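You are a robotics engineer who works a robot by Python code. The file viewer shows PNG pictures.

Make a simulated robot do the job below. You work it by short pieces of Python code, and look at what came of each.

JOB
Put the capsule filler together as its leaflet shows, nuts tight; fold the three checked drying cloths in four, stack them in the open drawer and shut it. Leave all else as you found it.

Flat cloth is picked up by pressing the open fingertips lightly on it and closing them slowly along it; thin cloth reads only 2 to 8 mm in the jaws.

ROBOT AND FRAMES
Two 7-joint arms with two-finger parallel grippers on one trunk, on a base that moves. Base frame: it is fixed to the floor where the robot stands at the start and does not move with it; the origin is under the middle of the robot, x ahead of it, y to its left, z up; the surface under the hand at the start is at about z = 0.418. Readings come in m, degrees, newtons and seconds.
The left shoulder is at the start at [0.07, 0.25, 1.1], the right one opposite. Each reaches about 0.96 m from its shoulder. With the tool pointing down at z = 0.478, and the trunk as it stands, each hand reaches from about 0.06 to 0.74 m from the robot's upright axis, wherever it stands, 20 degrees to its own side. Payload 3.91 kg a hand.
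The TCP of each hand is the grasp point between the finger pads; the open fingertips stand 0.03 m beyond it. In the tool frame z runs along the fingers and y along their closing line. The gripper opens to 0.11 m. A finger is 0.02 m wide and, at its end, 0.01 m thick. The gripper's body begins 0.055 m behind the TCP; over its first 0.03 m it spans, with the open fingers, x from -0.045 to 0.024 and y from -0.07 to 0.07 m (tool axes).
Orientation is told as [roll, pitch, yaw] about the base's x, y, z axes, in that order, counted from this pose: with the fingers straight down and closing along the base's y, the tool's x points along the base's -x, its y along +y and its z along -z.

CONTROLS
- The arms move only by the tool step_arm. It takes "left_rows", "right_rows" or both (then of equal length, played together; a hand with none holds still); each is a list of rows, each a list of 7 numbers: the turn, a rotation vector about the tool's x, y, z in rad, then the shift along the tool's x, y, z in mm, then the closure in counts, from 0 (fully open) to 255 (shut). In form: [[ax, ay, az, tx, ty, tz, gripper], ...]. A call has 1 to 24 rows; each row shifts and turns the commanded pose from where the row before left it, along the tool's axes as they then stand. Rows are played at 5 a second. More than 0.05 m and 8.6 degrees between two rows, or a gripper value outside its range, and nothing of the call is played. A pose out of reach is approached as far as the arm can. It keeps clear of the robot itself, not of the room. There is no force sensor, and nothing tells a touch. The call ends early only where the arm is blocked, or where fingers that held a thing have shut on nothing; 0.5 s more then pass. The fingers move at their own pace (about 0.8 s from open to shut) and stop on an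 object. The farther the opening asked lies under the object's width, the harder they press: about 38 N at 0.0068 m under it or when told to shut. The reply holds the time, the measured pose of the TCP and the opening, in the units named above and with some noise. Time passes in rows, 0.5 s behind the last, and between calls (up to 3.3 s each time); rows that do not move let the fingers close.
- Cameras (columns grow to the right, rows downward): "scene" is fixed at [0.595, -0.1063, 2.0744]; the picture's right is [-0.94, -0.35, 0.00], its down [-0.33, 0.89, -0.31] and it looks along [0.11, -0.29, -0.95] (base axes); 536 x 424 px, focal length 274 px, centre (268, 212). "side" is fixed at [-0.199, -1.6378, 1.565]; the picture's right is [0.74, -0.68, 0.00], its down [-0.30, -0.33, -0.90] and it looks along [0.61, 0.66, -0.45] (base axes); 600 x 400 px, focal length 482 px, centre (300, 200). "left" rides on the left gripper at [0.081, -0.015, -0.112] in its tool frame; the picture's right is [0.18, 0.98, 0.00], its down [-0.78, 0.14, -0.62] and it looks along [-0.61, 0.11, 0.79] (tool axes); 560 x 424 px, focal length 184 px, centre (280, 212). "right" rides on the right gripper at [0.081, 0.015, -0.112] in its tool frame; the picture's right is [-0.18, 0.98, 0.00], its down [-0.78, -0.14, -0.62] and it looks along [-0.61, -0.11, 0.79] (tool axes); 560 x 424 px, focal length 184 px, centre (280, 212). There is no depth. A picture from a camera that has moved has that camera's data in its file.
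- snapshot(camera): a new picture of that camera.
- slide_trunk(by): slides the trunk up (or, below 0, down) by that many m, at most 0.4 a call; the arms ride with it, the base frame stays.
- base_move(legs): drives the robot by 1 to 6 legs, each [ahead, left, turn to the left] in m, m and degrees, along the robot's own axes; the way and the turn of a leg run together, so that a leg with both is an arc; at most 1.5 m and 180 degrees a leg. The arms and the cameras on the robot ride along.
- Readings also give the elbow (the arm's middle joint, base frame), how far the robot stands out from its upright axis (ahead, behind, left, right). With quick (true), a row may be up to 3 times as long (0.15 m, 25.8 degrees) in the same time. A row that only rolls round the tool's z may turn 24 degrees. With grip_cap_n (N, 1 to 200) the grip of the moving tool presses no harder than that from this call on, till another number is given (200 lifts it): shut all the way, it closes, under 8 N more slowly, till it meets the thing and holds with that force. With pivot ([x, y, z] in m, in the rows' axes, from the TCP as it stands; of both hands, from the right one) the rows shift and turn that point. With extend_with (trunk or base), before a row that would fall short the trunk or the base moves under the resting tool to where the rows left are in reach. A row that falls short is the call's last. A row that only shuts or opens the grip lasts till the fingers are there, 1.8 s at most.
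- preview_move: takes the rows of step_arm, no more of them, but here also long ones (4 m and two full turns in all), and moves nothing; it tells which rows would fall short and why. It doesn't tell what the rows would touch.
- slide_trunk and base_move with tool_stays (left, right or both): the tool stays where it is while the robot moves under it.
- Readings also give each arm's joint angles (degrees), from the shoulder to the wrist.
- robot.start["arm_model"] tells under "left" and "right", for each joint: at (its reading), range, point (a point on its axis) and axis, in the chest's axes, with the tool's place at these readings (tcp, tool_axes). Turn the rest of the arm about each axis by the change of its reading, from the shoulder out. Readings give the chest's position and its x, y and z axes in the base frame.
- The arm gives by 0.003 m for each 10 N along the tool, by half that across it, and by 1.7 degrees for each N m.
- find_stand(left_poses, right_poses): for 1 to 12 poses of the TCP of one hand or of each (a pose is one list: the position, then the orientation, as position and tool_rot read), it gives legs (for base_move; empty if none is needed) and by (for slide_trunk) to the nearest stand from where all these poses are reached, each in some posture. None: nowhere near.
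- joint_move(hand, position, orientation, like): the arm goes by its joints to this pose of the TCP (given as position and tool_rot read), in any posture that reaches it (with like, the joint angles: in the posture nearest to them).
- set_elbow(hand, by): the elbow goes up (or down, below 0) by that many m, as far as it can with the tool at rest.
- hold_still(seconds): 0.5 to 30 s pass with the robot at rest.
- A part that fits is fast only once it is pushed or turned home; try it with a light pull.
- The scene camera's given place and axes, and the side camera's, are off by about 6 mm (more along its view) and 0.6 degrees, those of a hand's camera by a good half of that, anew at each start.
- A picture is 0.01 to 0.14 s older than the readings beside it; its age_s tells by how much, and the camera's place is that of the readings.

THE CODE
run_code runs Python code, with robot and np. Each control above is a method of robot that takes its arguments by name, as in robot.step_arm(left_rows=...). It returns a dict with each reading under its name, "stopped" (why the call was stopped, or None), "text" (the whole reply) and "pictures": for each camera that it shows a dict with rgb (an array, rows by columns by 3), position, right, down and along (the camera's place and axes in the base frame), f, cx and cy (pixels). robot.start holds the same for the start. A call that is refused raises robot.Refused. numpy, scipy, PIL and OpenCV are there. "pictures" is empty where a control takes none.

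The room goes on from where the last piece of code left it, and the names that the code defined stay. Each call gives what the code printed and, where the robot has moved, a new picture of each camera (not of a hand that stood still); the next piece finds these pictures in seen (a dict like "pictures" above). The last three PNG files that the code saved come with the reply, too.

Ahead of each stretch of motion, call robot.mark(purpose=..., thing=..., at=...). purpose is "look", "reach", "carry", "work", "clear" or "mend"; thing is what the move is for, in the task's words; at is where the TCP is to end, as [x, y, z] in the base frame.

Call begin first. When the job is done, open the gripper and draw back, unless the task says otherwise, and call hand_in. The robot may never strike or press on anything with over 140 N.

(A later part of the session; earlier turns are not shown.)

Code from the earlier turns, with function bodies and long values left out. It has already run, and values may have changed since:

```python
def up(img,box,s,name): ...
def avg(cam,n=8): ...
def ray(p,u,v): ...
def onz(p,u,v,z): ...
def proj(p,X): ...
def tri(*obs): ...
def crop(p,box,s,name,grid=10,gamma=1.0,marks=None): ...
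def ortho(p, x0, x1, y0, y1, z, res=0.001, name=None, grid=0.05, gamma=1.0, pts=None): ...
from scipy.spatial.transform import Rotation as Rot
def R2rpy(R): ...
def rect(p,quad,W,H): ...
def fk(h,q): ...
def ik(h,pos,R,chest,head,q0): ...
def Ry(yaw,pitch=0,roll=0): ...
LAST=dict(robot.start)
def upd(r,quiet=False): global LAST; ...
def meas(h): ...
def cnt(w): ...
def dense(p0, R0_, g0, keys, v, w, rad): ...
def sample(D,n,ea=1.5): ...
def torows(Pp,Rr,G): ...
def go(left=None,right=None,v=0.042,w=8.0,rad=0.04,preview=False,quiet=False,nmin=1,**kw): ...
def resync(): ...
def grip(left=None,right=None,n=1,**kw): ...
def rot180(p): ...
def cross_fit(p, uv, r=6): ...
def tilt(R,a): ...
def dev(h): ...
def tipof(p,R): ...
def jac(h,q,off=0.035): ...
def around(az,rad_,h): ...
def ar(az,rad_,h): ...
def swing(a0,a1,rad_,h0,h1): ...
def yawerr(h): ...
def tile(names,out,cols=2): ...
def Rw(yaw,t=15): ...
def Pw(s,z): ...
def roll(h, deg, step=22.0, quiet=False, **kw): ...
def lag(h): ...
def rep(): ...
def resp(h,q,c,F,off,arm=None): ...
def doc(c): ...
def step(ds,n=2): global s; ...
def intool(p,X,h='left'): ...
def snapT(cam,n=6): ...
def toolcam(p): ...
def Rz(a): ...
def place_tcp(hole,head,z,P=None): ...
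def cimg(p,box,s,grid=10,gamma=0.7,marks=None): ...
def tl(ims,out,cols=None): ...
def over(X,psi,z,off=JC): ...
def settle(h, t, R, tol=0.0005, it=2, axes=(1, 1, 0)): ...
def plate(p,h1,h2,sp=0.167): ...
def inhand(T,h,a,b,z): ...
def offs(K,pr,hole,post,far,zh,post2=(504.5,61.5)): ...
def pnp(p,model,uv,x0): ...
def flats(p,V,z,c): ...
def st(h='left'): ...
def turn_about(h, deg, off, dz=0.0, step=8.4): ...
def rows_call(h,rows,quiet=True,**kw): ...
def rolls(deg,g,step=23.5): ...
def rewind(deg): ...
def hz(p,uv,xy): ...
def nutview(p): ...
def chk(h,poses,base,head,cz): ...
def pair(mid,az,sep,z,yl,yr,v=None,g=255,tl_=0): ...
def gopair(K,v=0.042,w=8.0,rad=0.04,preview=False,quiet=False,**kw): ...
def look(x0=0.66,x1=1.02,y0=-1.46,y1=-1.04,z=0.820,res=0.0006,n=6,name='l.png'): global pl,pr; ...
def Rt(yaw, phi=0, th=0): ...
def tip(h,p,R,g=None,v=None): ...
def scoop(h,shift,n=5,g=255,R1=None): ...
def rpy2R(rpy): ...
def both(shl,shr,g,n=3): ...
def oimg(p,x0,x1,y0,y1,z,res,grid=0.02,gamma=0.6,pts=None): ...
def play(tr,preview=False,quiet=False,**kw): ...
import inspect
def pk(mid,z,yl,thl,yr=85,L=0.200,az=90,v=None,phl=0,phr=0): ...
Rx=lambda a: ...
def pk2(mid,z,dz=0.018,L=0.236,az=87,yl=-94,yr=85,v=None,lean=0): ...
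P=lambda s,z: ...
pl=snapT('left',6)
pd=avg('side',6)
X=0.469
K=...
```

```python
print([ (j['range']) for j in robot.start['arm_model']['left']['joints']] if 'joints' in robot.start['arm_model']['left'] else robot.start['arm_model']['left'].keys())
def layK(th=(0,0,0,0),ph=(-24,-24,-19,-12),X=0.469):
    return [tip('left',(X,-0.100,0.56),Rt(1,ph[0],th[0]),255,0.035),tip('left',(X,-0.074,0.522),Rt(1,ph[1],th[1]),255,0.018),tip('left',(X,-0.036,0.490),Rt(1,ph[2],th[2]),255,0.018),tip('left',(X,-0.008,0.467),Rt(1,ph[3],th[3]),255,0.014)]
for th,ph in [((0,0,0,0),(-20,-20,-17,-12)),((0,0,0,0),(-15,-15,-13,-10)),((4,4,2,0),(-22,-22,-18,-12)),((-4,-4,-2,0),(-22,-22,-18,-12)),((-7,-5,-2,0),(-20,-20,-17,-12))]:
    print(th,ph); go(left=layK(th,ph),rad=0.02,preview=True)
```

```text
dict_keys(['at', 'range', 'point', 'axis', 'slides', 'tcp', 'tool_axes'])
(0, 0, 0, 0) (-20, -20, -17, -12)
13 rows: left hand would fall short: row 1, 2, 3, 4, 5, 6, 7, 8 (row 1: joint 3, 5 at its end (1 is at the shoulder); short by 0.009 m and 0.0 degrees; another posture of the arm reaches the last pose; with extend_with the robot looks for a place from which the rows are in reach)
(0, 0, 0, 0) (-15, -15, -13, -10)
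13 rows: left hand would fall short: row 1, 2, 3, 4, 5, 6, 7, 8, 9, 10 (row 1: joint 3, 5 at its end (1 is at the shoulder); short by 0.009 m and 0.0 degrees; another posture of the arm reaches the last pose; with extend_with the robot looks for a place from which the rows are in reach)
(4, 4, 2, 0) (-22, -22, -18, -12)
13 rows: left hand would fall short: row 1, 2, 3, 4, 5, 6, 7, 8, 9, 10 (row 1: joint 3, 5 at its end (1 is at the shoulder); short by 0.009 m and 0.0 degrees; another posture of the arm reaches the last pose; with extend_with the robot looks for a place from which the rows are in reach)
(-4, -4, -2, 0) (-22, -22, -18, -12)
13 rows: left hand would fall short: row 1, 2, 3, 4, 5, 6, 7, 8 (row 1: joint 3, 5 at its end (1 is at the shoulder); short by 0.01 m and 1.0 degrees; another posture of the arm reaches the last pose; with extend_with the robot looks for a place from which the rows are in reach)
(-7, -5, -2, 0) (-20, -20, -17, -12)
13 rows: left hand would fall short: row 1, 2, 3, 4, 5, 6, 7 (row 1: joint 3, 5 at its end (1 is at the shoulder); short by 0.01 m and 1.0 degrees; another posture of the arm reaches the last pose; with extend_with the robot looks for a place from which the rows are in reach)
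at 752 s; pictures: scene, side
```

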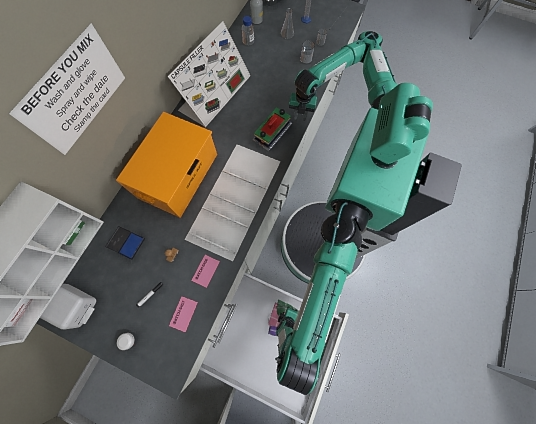

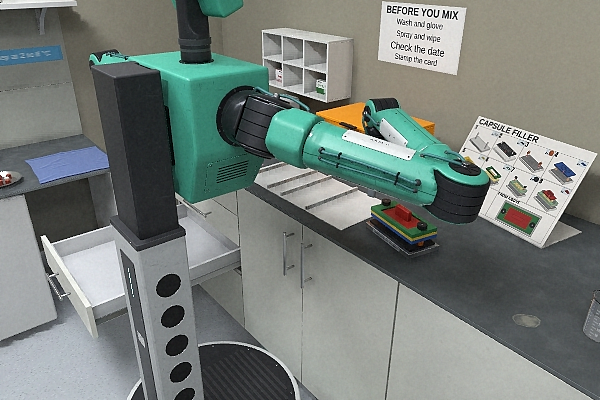

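```python
ch=np.array(LAST['chest position']); hd=LAST['robot x, y, heading'][2]; Rc=Rz(hd); qn=np.array(LAST['left_joint angles'])
KK=layK(); pre=tip('left',(0.469,-0.102,0.61),Rt(1,-22))
for seed in ([20,80,-105,90,150,-10,-60],[0,80,-85,90,100,-10,-10],[0,80,-85,90,20,10,70],[30,78,-120,90,100,-15,0],[-20,80,-65,90,-60,-10,150]):
    q,e,el=ik('left',pre[0],pre[1],ch,hd,np.array(seed,float)); 
    devs=[]
    for t in np.linspace(0,1,11):
        a,b,_,_=fk('left',qn+(q-qn)*t); a=Rc@a+ch; devs.append(a)
    devs=np.array(devs); print(seed,'->',q.round(0),round(e,1),'elbow',el.round(2),'path x',devs[:,0].min().round(3),devs[:,0].max().round(3),'y',devs[:,1].min().round(3),devs[:,1].max().round(3),'z',devs[:,2].min().round(3),devs[:,2].max().round(3))
    for k in KK:
        q,e,el=ik('left',k[0],k[1],ch,hd,q); print('     ',q.round(0),round(e,1))
```

```text
[20, 80, -105, 90, 150, -10, -60] -> [-33.  82. -52.  92. 162. -14. -71.] 0.0 elbow [0.44 0.02 1.18] path x 0.469 0.493 y -0.097 -0.084 z 0.641 0.699
      [-26.  74. -56.  81. 156. -20. -68.] 0.0
      [-22.  67. -57.  69. 154. -26. -70.] 0.0
      [-19.  63. -58.  59. 151. -27. -69.] 0.0
      [-15.  61. -62.  55. 148. -22. -67.] 0.0
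[0, 80, -85, 90, 100, -10, -10] -> [-48.  79. -34.  92. 145. -16. -58.] 0.0 elbow [0.41 0.02 1.18] path x 0.469 0.502 y -0.112 -0.087 z 0.641 0.699
      [-37.  70. -39.  81. 139. -23. -56.] 0.0
      [-32.  64. -40.  69. 137. -30. -60.] 0.0
      [-27.  60. -42.  59. 134. -30. -60.] 0.0
      [-23.  58. -45.  55. 130. -25. -57.] 0.0
[0, 80, -85, 90, 20, 10, 70] -> [  4.  83. -95.  92.  10.  13.  86.] 0.0 elbow [0.47 0.02 1.19] path x 0.469 0.497 y -0.091 -0.045 z 0.641 0.699
      [  4.  76. -95.  81.  10.  19.  86.] 0.0
      [  3.  70. -95.  69.  10.  25.  87.] 0.0
      [  3.  65. -96.  59.  10.  25.  87.] 0.0
      [  3.  62. -95.  55.  10.  20.  87.] 0.0
[30, 78, -120, 90, 100, -15, 0] -> [-33.  82. -52.  92. 162. -14. -71.] 0.0 elbow [0.44 0.02 1.18] path x 0.469 0.493 y -0.097 -0.084 z 0.641 0.699
      [-26.  74. -56.  81. 156. -20. -68.] 0.0
      [-22.  67. -57.  69. 154. -26. -70.] 0.0
      [-19.  63. -58.  59. 151. -27. -69.] 0.0
      [-15.  61. -62.  55. 148. -22. -67.] 0.0
[-20, 80, -65, 90, -60, -10, 150] -> [-46.  80. -36.  92. -32.  15. 121.] 0.0 elbow [0.42 0.02 1.18] path x 0.469 0.532 y -0.102 -0.06 z 0.641 0.699
      [-36.  71. -42.  81. -39.  22. 122.] 0.0
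      [-31.  64. -42.  69. -41.  29. 119.] 0.0
      [-26.  60. -44.  59. -44.  30. 119.] 0.0
      [-22.  58. -48.  55. -48.  25. 122.] 0.0
at 752 s; pictures: none, as the robot has not moved
```

```python
robot.mark(purpose='carry',thing='green drying cloth',at=[0.469,0.0,0.499])
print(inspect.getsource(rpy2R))
e_=Rot.from_matrix(pre[1]@Ry(0).T).as_euler('xyz',degrees=True); print(e_, np.abs(rpy2R(e_)-pre[1]).max())
r=upd(robot.joint_move(hand='left',position=pre[0].round(4).tolist(),orientation=e_.round(2).tolist(),like=[4,83,-95,92,10,13,86])); resync()
go(left=KK,rad=0.02,preview=True)
pl=snapT('left',4)
tl([cimg(pl,(200,60,440,240),4,grid=10,gamma=0.8),oimg(pl,0.35,0.61,-0.18,0.08,0.44,0.0004,grid=0.02,gamma=0.9)],'a.png')
```

```text
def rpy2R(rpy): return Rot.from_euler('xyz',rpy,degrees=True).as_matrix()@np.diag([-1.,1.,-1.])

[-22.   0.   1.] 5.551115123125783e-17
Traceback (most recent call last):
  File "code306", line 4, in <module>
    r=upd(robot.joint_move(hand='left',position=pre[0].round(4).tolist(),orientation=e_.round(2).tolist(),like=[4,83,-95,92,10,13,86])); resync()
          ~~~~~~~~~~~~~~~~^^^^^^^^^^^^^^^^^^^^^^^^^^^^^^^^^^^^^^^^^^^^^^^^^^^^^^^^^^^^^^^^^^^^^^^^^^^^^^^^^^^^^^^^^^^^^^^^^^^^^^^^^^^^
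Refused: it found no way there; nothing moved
at 752 s; pictures: scene, side
```

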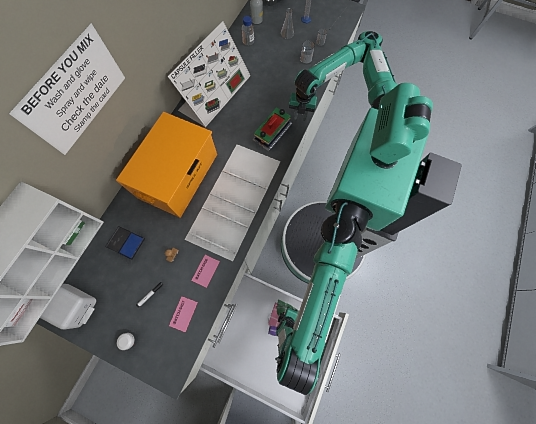

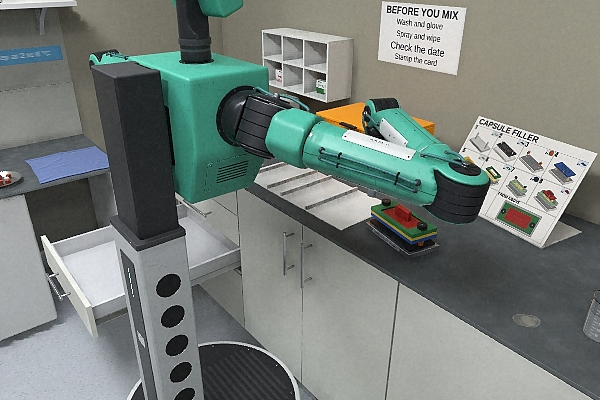

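```python
for nm,K0 in [('fine',[tip('left',(0.469,-0.102,0.63),Rt(1,-22),255,0.008)]),
              ('bow -x',[tip('left',(0.455,-0.10,0.645),Rt(1,-20),255,0.012),tip('left',(0.455,-0.10,0.61),Rt(1,-20),255,0.015)]),
              ('bow +y',[tip('left',(0.469,-0.07,0.65),Rt(1,-20),255,0.015),tip('left',(0.469,-0.07,0.61),Rt(1,-20),255,0.02)]),
              ('th-10',[tip('left',(0.469,-0.10,0.655),Rt(1,-20,-8),255,0.015),tip('left',(0.469,-0.10,0.61),Rt(1,-20,-8),255,0.015)]),
              ('th+10',[tip('left',(0.469,-0.10,0.655),Rt(1,-20,8),255,0.015),tip('left',(0.469,-0.10,0.61),Rt(1,-20,8),255,0.015)])]:
    print(nm); go(left=K0+KK,rad=0.02,w=4,preview=True)
```

```text
fine
16 rows: left hand would fall short: row 2, 3, 4, 5, 6, 7, 8, 9, 10, 11 (row 2: joint 3, 5 at its end (1 is at the shoulder); short by 0.009 m and 1.0 degrees; another posture of the arm reaches the last pose; with extend_with the robot looks for a place from which the rows are in reach)
bow -x
15 rows: left hand would fall short: row 2, 3, 4, 5, 6, 7, 8, 9, 10 (row 2: joint 3, 5 at its end (1 is at the shoulder); short by 0.013 m and 1.0 degrees; another posture of the arm reaches the last pose; with extend_with the robot looks for a place from which the rows are in reach)
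bow +y
15 rows: left hand would fall short: row 2, 3, 4, 5, 6, 7, 8, 9, 10 (row 2: joint 3, 5 at its end (1 is at the shoulder); short by 0.014 m and 1.0 degrees; another posture of the arm reaches the last pose; with extend_with the robot looks for a place from which the rows are in reach)
th-10
16 rows: left hand would fall short: row 2, 3, 4, 5, 6, 7 (row 2: joint 3, 5 at its end (1 is at the shoulder); short by 0.006 m and 4.0 degrees; another posture of the arm reaches the last pose; with extend_with the robot looks for a place from which the rows are in reach)
th+10
17 rows: every row is in reach
at 752 s; pictures: scene, side
```

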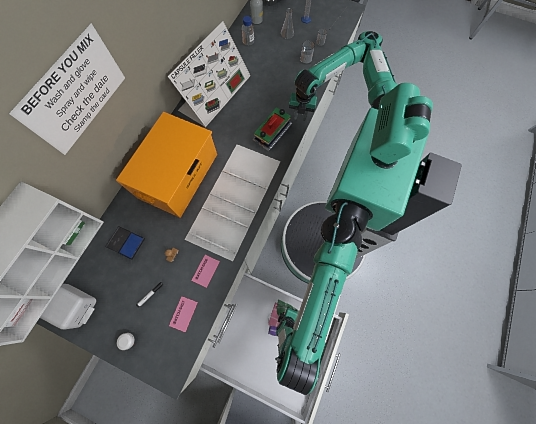

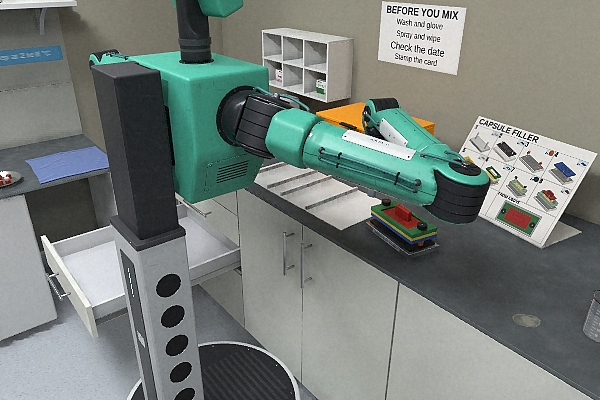

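```python
K0=[tip('left',(0.469,-0.10,0.655),Rt(1,-20,8),255,0.015),tip('left',(0.469,-0.10,0.61),Rt(1,-20,8),255,0.015)]
r=go(left=K0+KK[:1],rad=0.02,w=4,quiet=True); st('left'); print(LAST['left_joint angles'],LAST['chest position'])
go(left=KK[1:],rad=0.02,preview=True)
pl=snapT('left',4)
tl([cimg(pl,(200,60,440,240),4,grid=10,gamma=0.8),oimg(pl,0.35,0.61,-0.18,0.08,0.44,0.0004,grid=0.02,gamma=0.9)],'a.png')
```

```text
t 754.5 pos [0.469, -0.0867, 0.5907] rot [-23.9, 0.0, 0.8] dev [ 0.2 -0.1  0.6] lag [-0.1   0.08  0.18] w 0.0033 j7 -74.6
[-20.7, 74.9, -63.7, 81.6, 163.9, -18.9, -74.6] [0.3593, -0.6214, 1.2502]
9 rows: every row is in reach
at 755 s; pictures: scene, left, side, a.png
```

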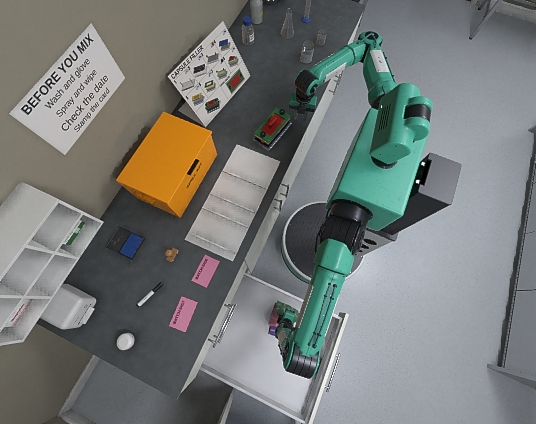

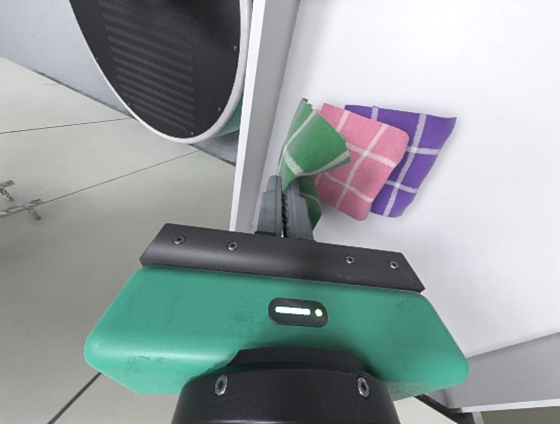

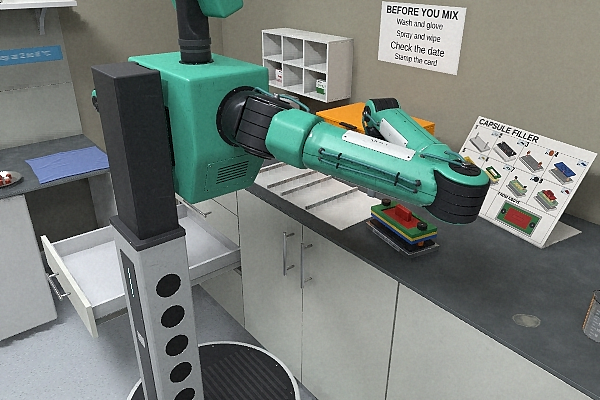

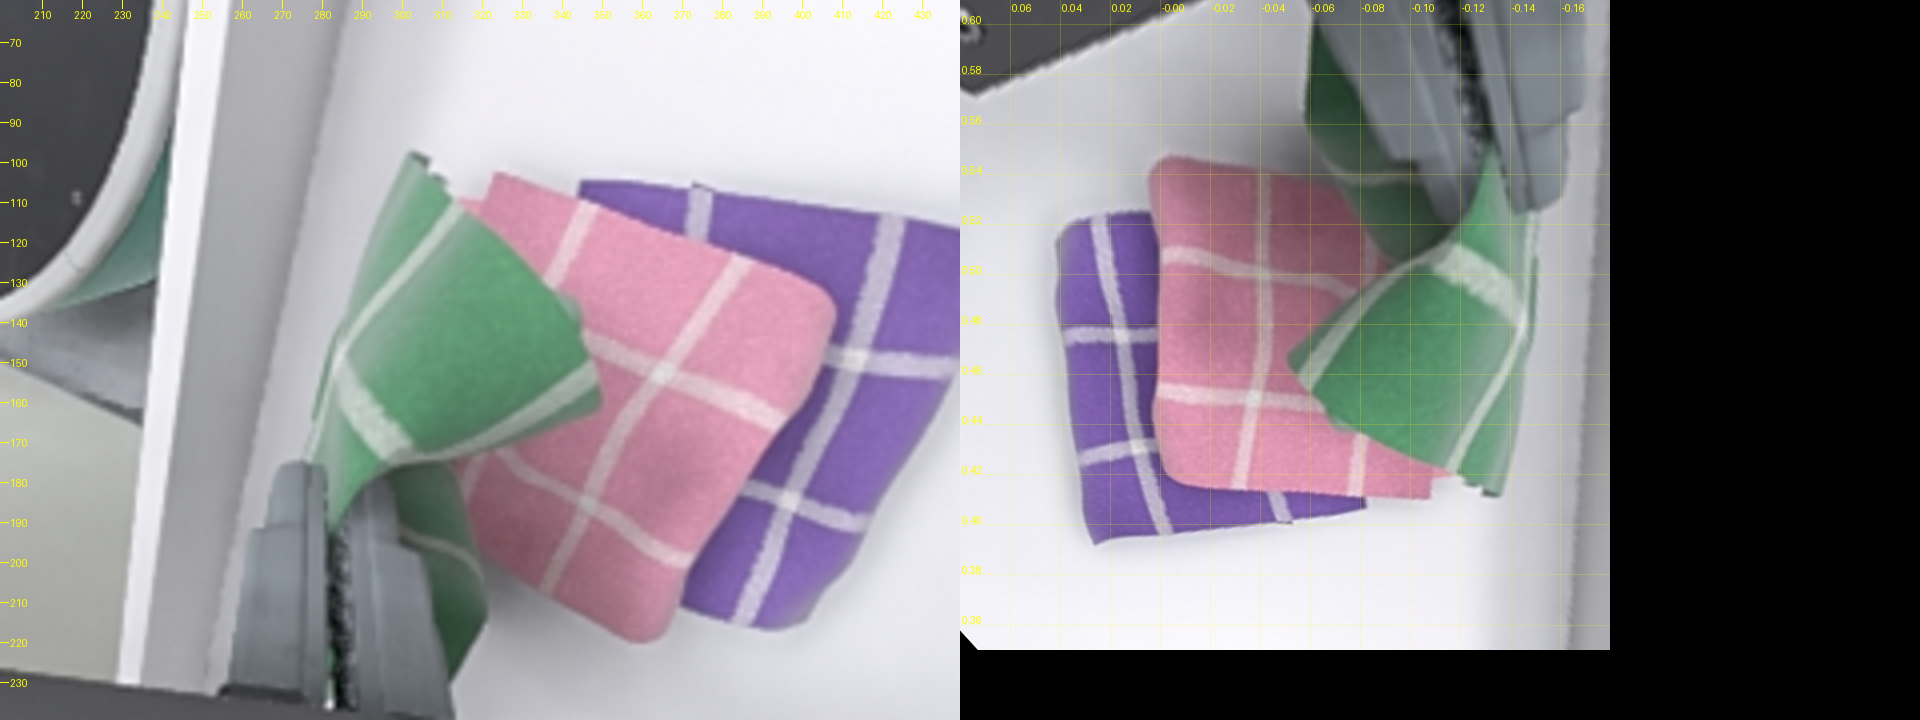

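```python
X=0.470
K=[tip('left',(X,-0.074,0.552),Rt(1,-24),255,0.014),tip('left',(X,-0.056,0.517),Rt(1,-23),255,0.014),tip('left',(X,-0.028,0.487),Rt(1,-18),255,0.015),tip('left',(X,-0.005,0.468),Rt(1,-12),255,0.012)]
go(left=K,rad=0.015,preview=True)
```

```text
11 rows: every row is in reach
at 755 s; pictures: scene, side
```

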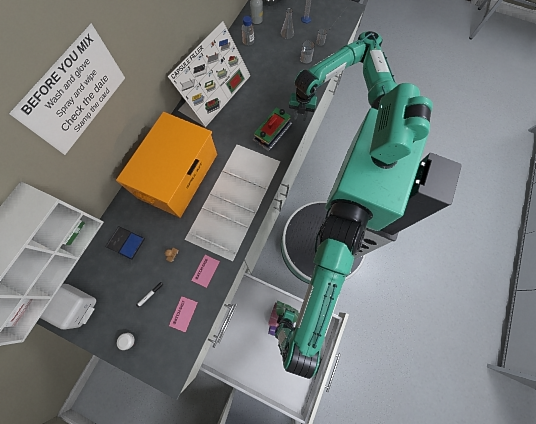

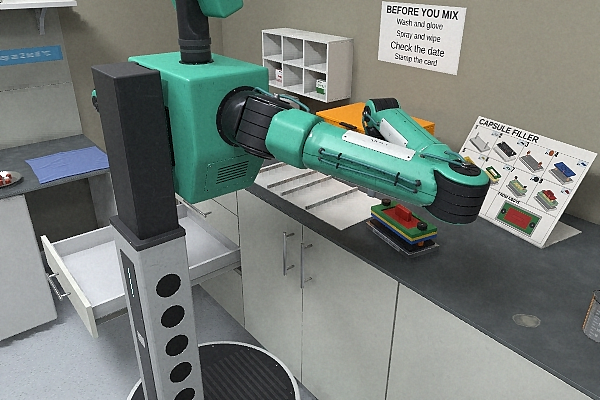

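```python
r=go(left=K,rad=0.015,quiet=True); st('left'); print(LAST['left_joint angles'])
pl=snapT('left',4)
tl([cimg(pl,(150,60,390,240),4,grid=10,gamma=0.8),oimg(pl,0.35,0.61,-0.18,0.08,0.445,0.0004,grid=0.02,gamma=0.9)],'a.png')
```

```text
t 757.6 pos [0.4695, 0.0007, 0.5003] rot [-12.1, -0.1, 1.2] dev [-0.4 -1.2  0. ] lag [ 0.1  -0.14 -0.17] w 0.0033 j7 -59.7
[-22.0, 58.7, -48.1, 54.6, 134.4, -24.6, -59.7]
at 758 s; pictures: scene, left, side, a.png
```

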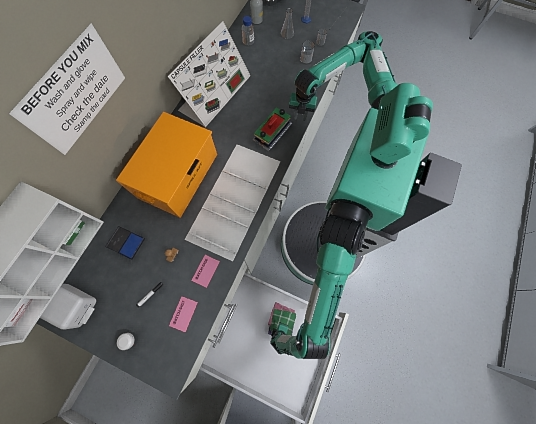

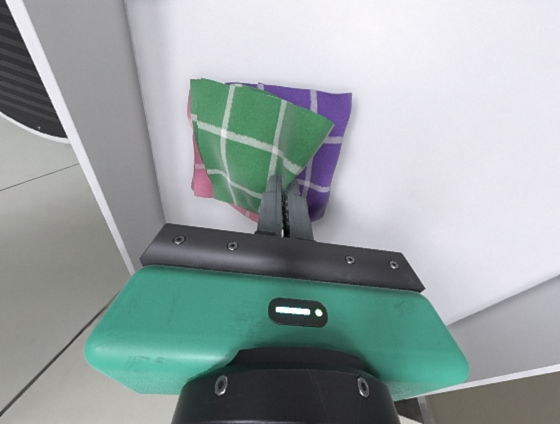

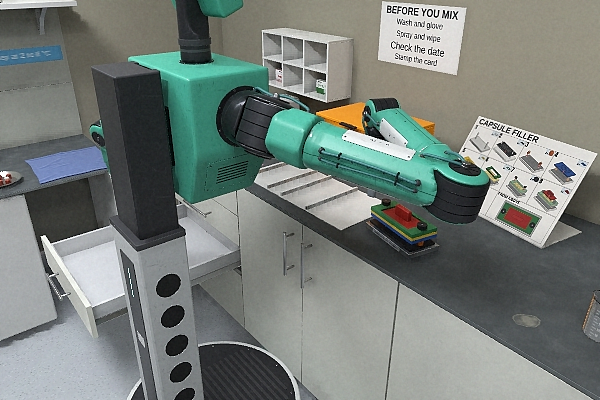

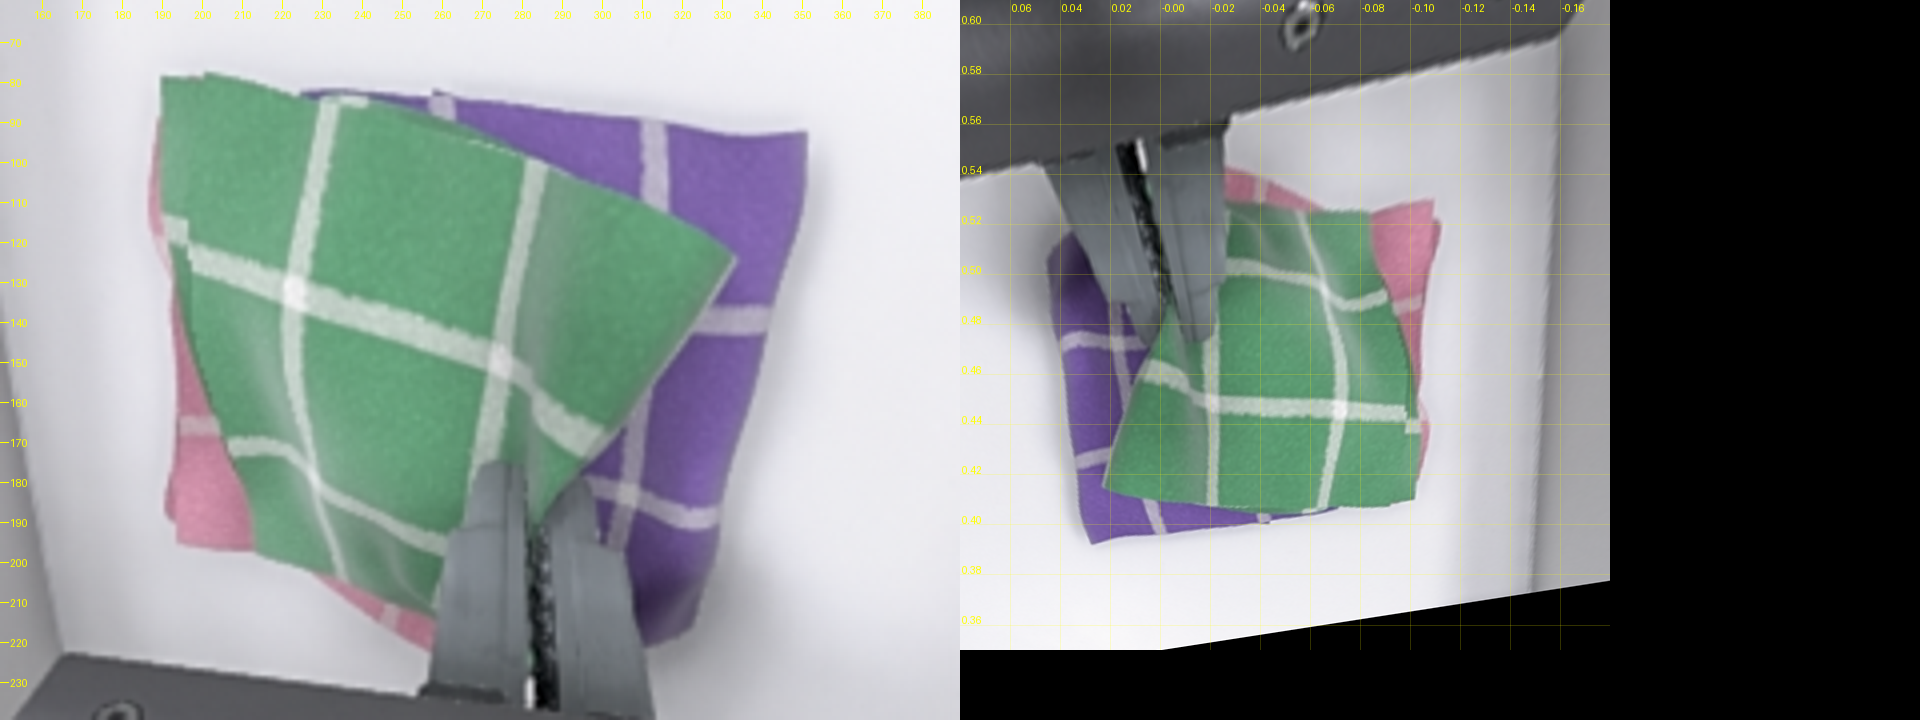

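```python
robot.mark(purpose='clear',thing='green drying cloth',at=[0.47,0.03,0.60])
r=scoop('left',np.array([0,0.024,0.0]),n=4,g=cnt(0.05))
K=[tip('left',(0.47,0.030,0.50),Rt(1,-10),cnt(0.055),0.02),tip('left',(0.47,0.0,0.575),Rt(1,-8),cnt(0.055),0.035)]
go(left=K,rad=0.02,preview=True)
pl=snapT('left',4)
tl([cimg(pl,(130,60,370,240),4,grid=10,gamma=0.8),oimg(pl,0.35,0.61,-0.18,0.08,0.45,0.0004,grid=0.02,gamma=0.9)],'a.png')
```

```text
6 rows: every row is in reach
at 759 s; pictures: scene, left, side, a.png
```

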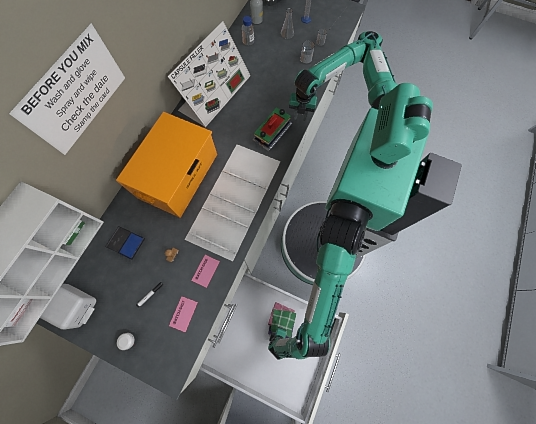

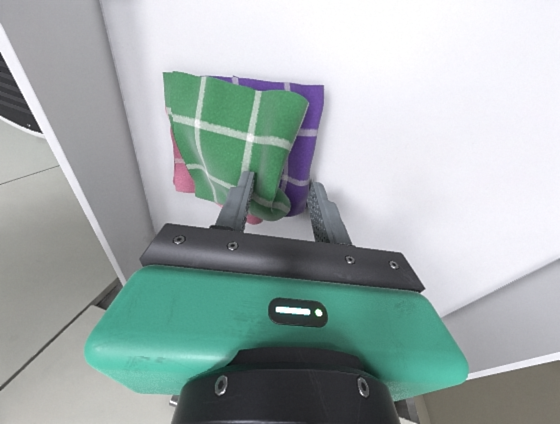

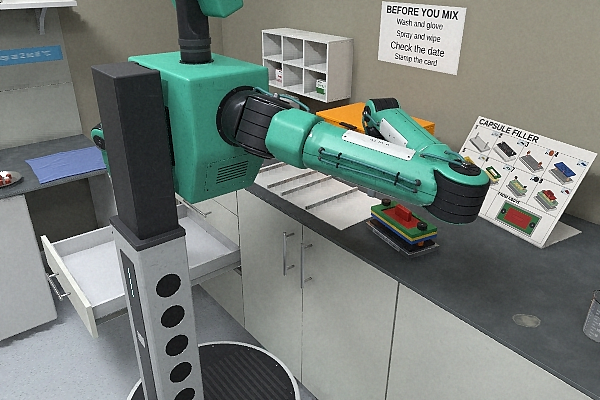

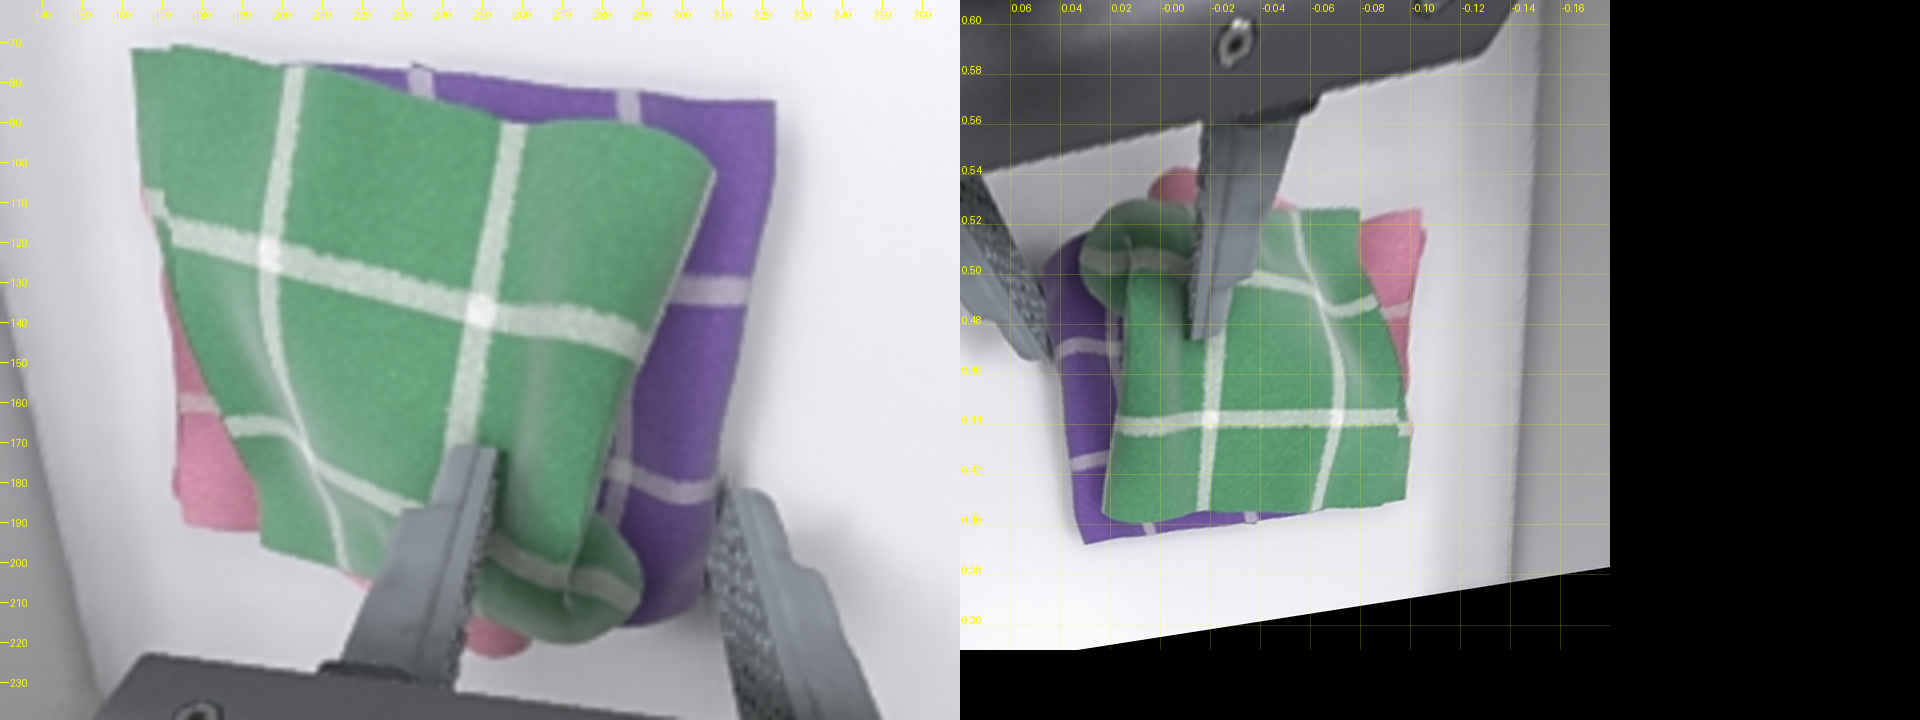

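```python
pl1=pl
r=go(left=K,rad=0.02,quiet=True); st('left')
pl=snapT('left',6); pr=snapT('right',4); ps=avg('scene',8)
tl([cimg(pl,(190,80,370,220),5.5,grid=10,gamma=0.7),oimg(pl,0.35,0.61,-0.18,0.08,0.455,0.00035,grid=0.02,gamma=0.8)],'a.png')
```

```text
t 760.5 pos [0.4696, 0.004, 0.6071] rot [-8.1, 0.0, 1.1] dev [-0.3 -0.6 -0.6] lag [ 0.1  -0.01 -0.1 ] w 0.0546 j7 -47.9
at 760 s; pictures: scene, left, side, a.png
```

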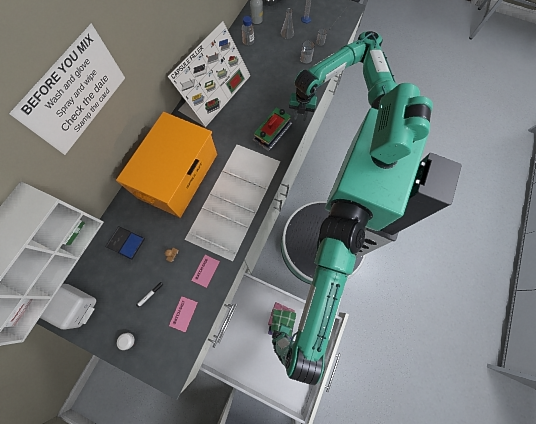

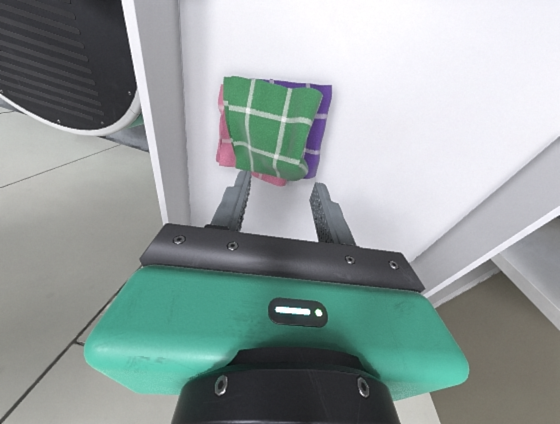

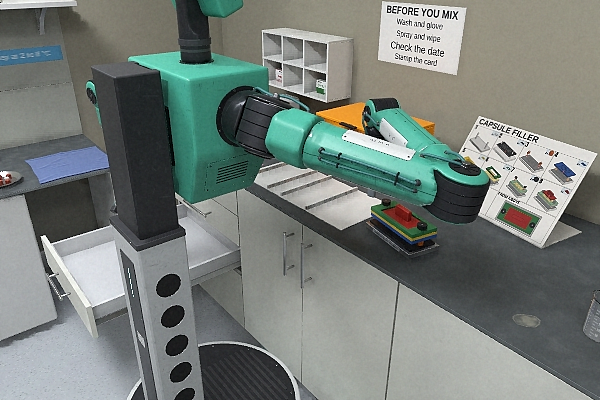

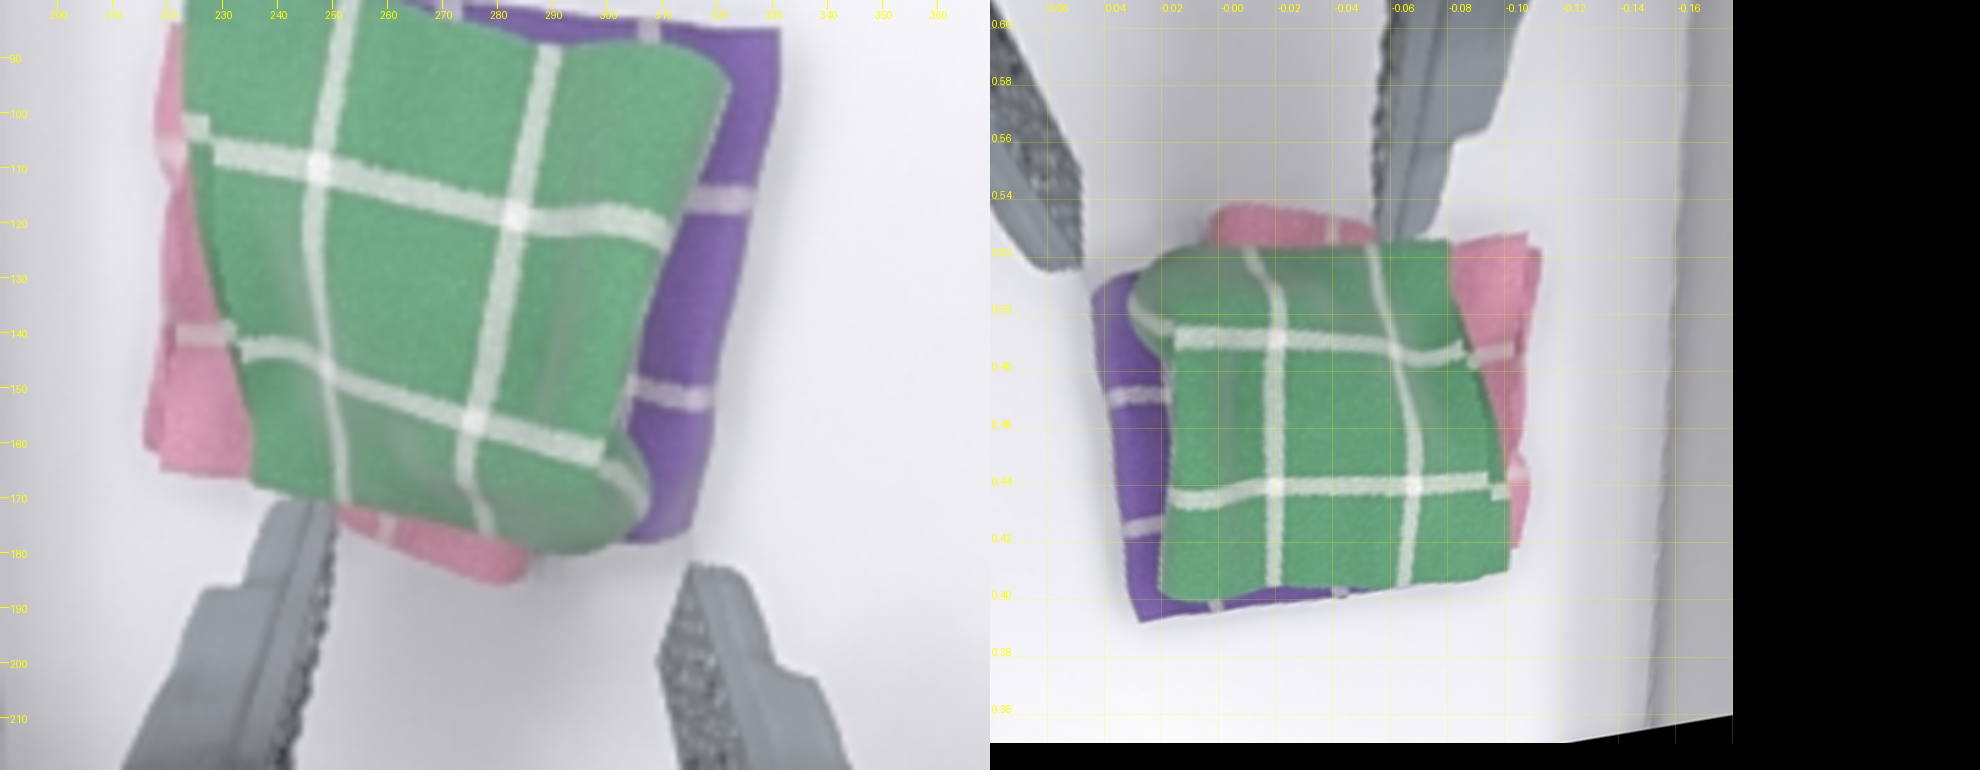

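```python
for nm,a,b in [('x1',(250,138),(283,119)),('x2',(196,122),(247.5,110)),('x3',(205,172),(249,147)),('spine far',(271,202),(298.5,161.5)),('spine near',(289,145),(310,122)),('bulge',(288,208),(306,169)),('near corner',(308,102),(322,95)),('far free corner',(194,196),(235.5,167.5)),('far edge stripe',(215,201),(252,170.5)),('near free',(162.5,71.5),(224,77)),('pink corner',(254,223),(281,185))]:
    print(nm,tri((pl1,*a),(pl,*b)))
pd=avg('side',6)
tl([cimg(ps,(255,290,315,350),13,gamma=0.8),cimg(pl1,(225,160,315,230),11,grid=10,gamma=0.6)],'a.png')
```

```text
x1 (array([ 0.4417, -0.0199,  0.451 ]), [0.001, 0.001])
x2 (array([ 0.4402, -0.0681,  0.4552]), [0.0002, 0.0002])
x3 (array([ 0.4874, -0.0616,  0.4555]), [0.0004, 0.0004])
spine far (array([0.4813, 0.0142, 0.4812]), [0.0008, 0.0008])
spine near (array([0.4358, 0.0161, 0.4595]), [0.0013, 0.0013])
bulge (array([0.4987, 0.0294, 0.4581]), [0.0012, 0.0012])
near corner (array([0.4055, 0.0219, 0.4386]), [0.0006, 0.0006])
far free corner (array([ 0.5297, -0.0829,  0.4468]), [0.0003, 0.0003])
far edge stripe (array([ 0.5268, -0.055 ,  0.4482]), [0.0005, 0.0005])
near free (array([ 0.4119, -0.1071,  0.4381]), [0.0002, 0.0002])
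pink corner (array([ 0.5368, -0.0031,  0.4543]), [0.0002, 0.0002])
at 760 s; pictures: a.png
```

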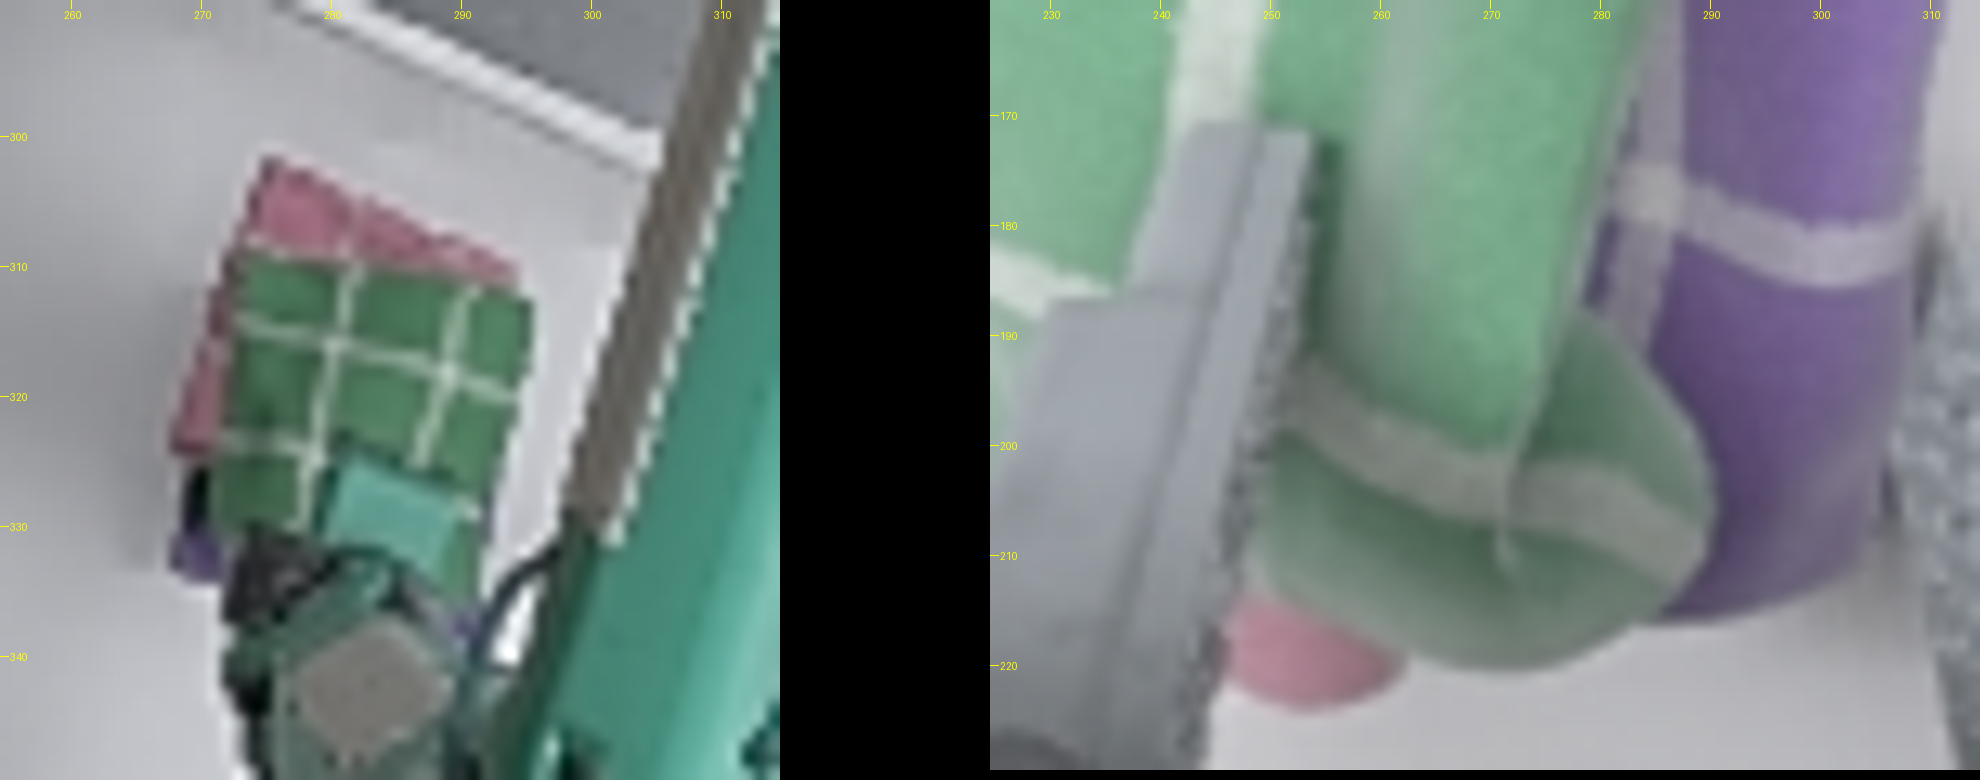

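```python
Rp=Rt(1,-4)
K=[tip('left',(0.494,0.003,0.505),Rp,cnt(0.012),0.03),tip('left',(0.494,0.003,0.446),Rp,cnt(0.012),0.015)]
K2=[tip('left',(0.494,0.003,0.51),Rp,cnt(0.012),0.025),tip('left',(0.47,0.005,0.57),Rt(1,-6),cnt(0.04),0.035)]
go(left=K+K2,rad=0.001,preview=True)
```

```text
13 rows: every row is in reach
at 760 s; pictures: scene, side
```

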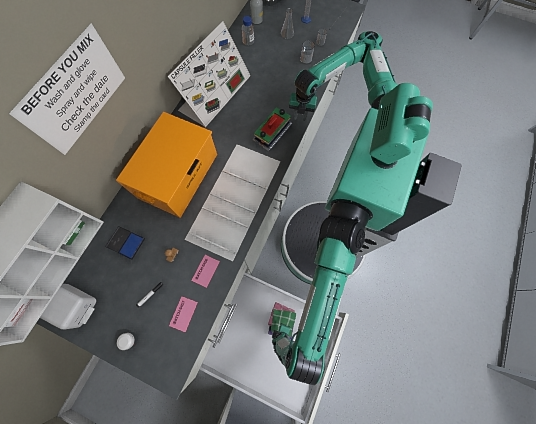

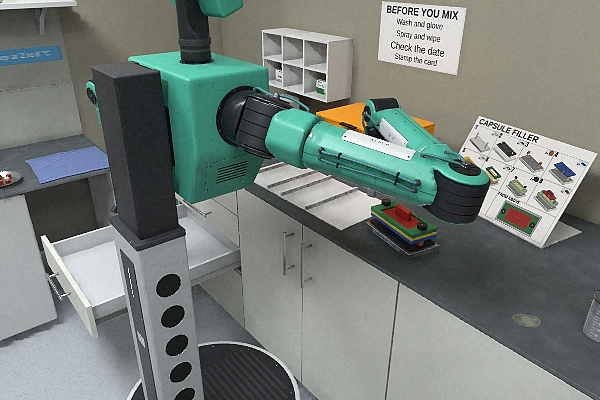

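```python
robot.mark(purpose='work',thing='green drying cloth',at=[0.494,0.005,0.479])
r=go(left=K,rad=0.015,quiet=True); st('left')
pa=snapT('left',3)
robot.mark(purpose='clear',thing='green drying cloth',at=[0.47,0.008,0.603])
r=go(left=K2[:1],quiet=True); pl1=snapT('left',4)
r=go(left=K2[1:],quiet=True); st('left'); pl=snapT('left',4)
tl([cimg(pa,(150,20,370,240),3,grid=20,gamma=0.7),cimg(pl1,(190,50,350,210),4,grid=10,gamma=0.7),cimg(pl,(205,65,345,205),4.6,grid=10,gamma=0.7)],'a.png')
oimg(pl,0.35,0.61,-0.18,0.08,0.455,0.00035,grid=0.02,gamma=0.8).save('b.png')
```

```text
t 762.6 pos [0.4939, 0.0043, 0.4797] rot [-3.9, 0.1, 1.2] dev [-0.1 -1.   0.8] lag [-0.1   0.09 -0.21] w 0.012 j7 -42.4
t 765.2 pos [0.4703, 0.007, 0.6028] rot [-5.7, 0.2, 1.2] dev [ 0.4 -1.4 -0. ] lag [-0.3   0.18 -0.22] w 0.0399 j7 -40.0
at 765 s; pictures: scene, left, side, a.png, b.png
```

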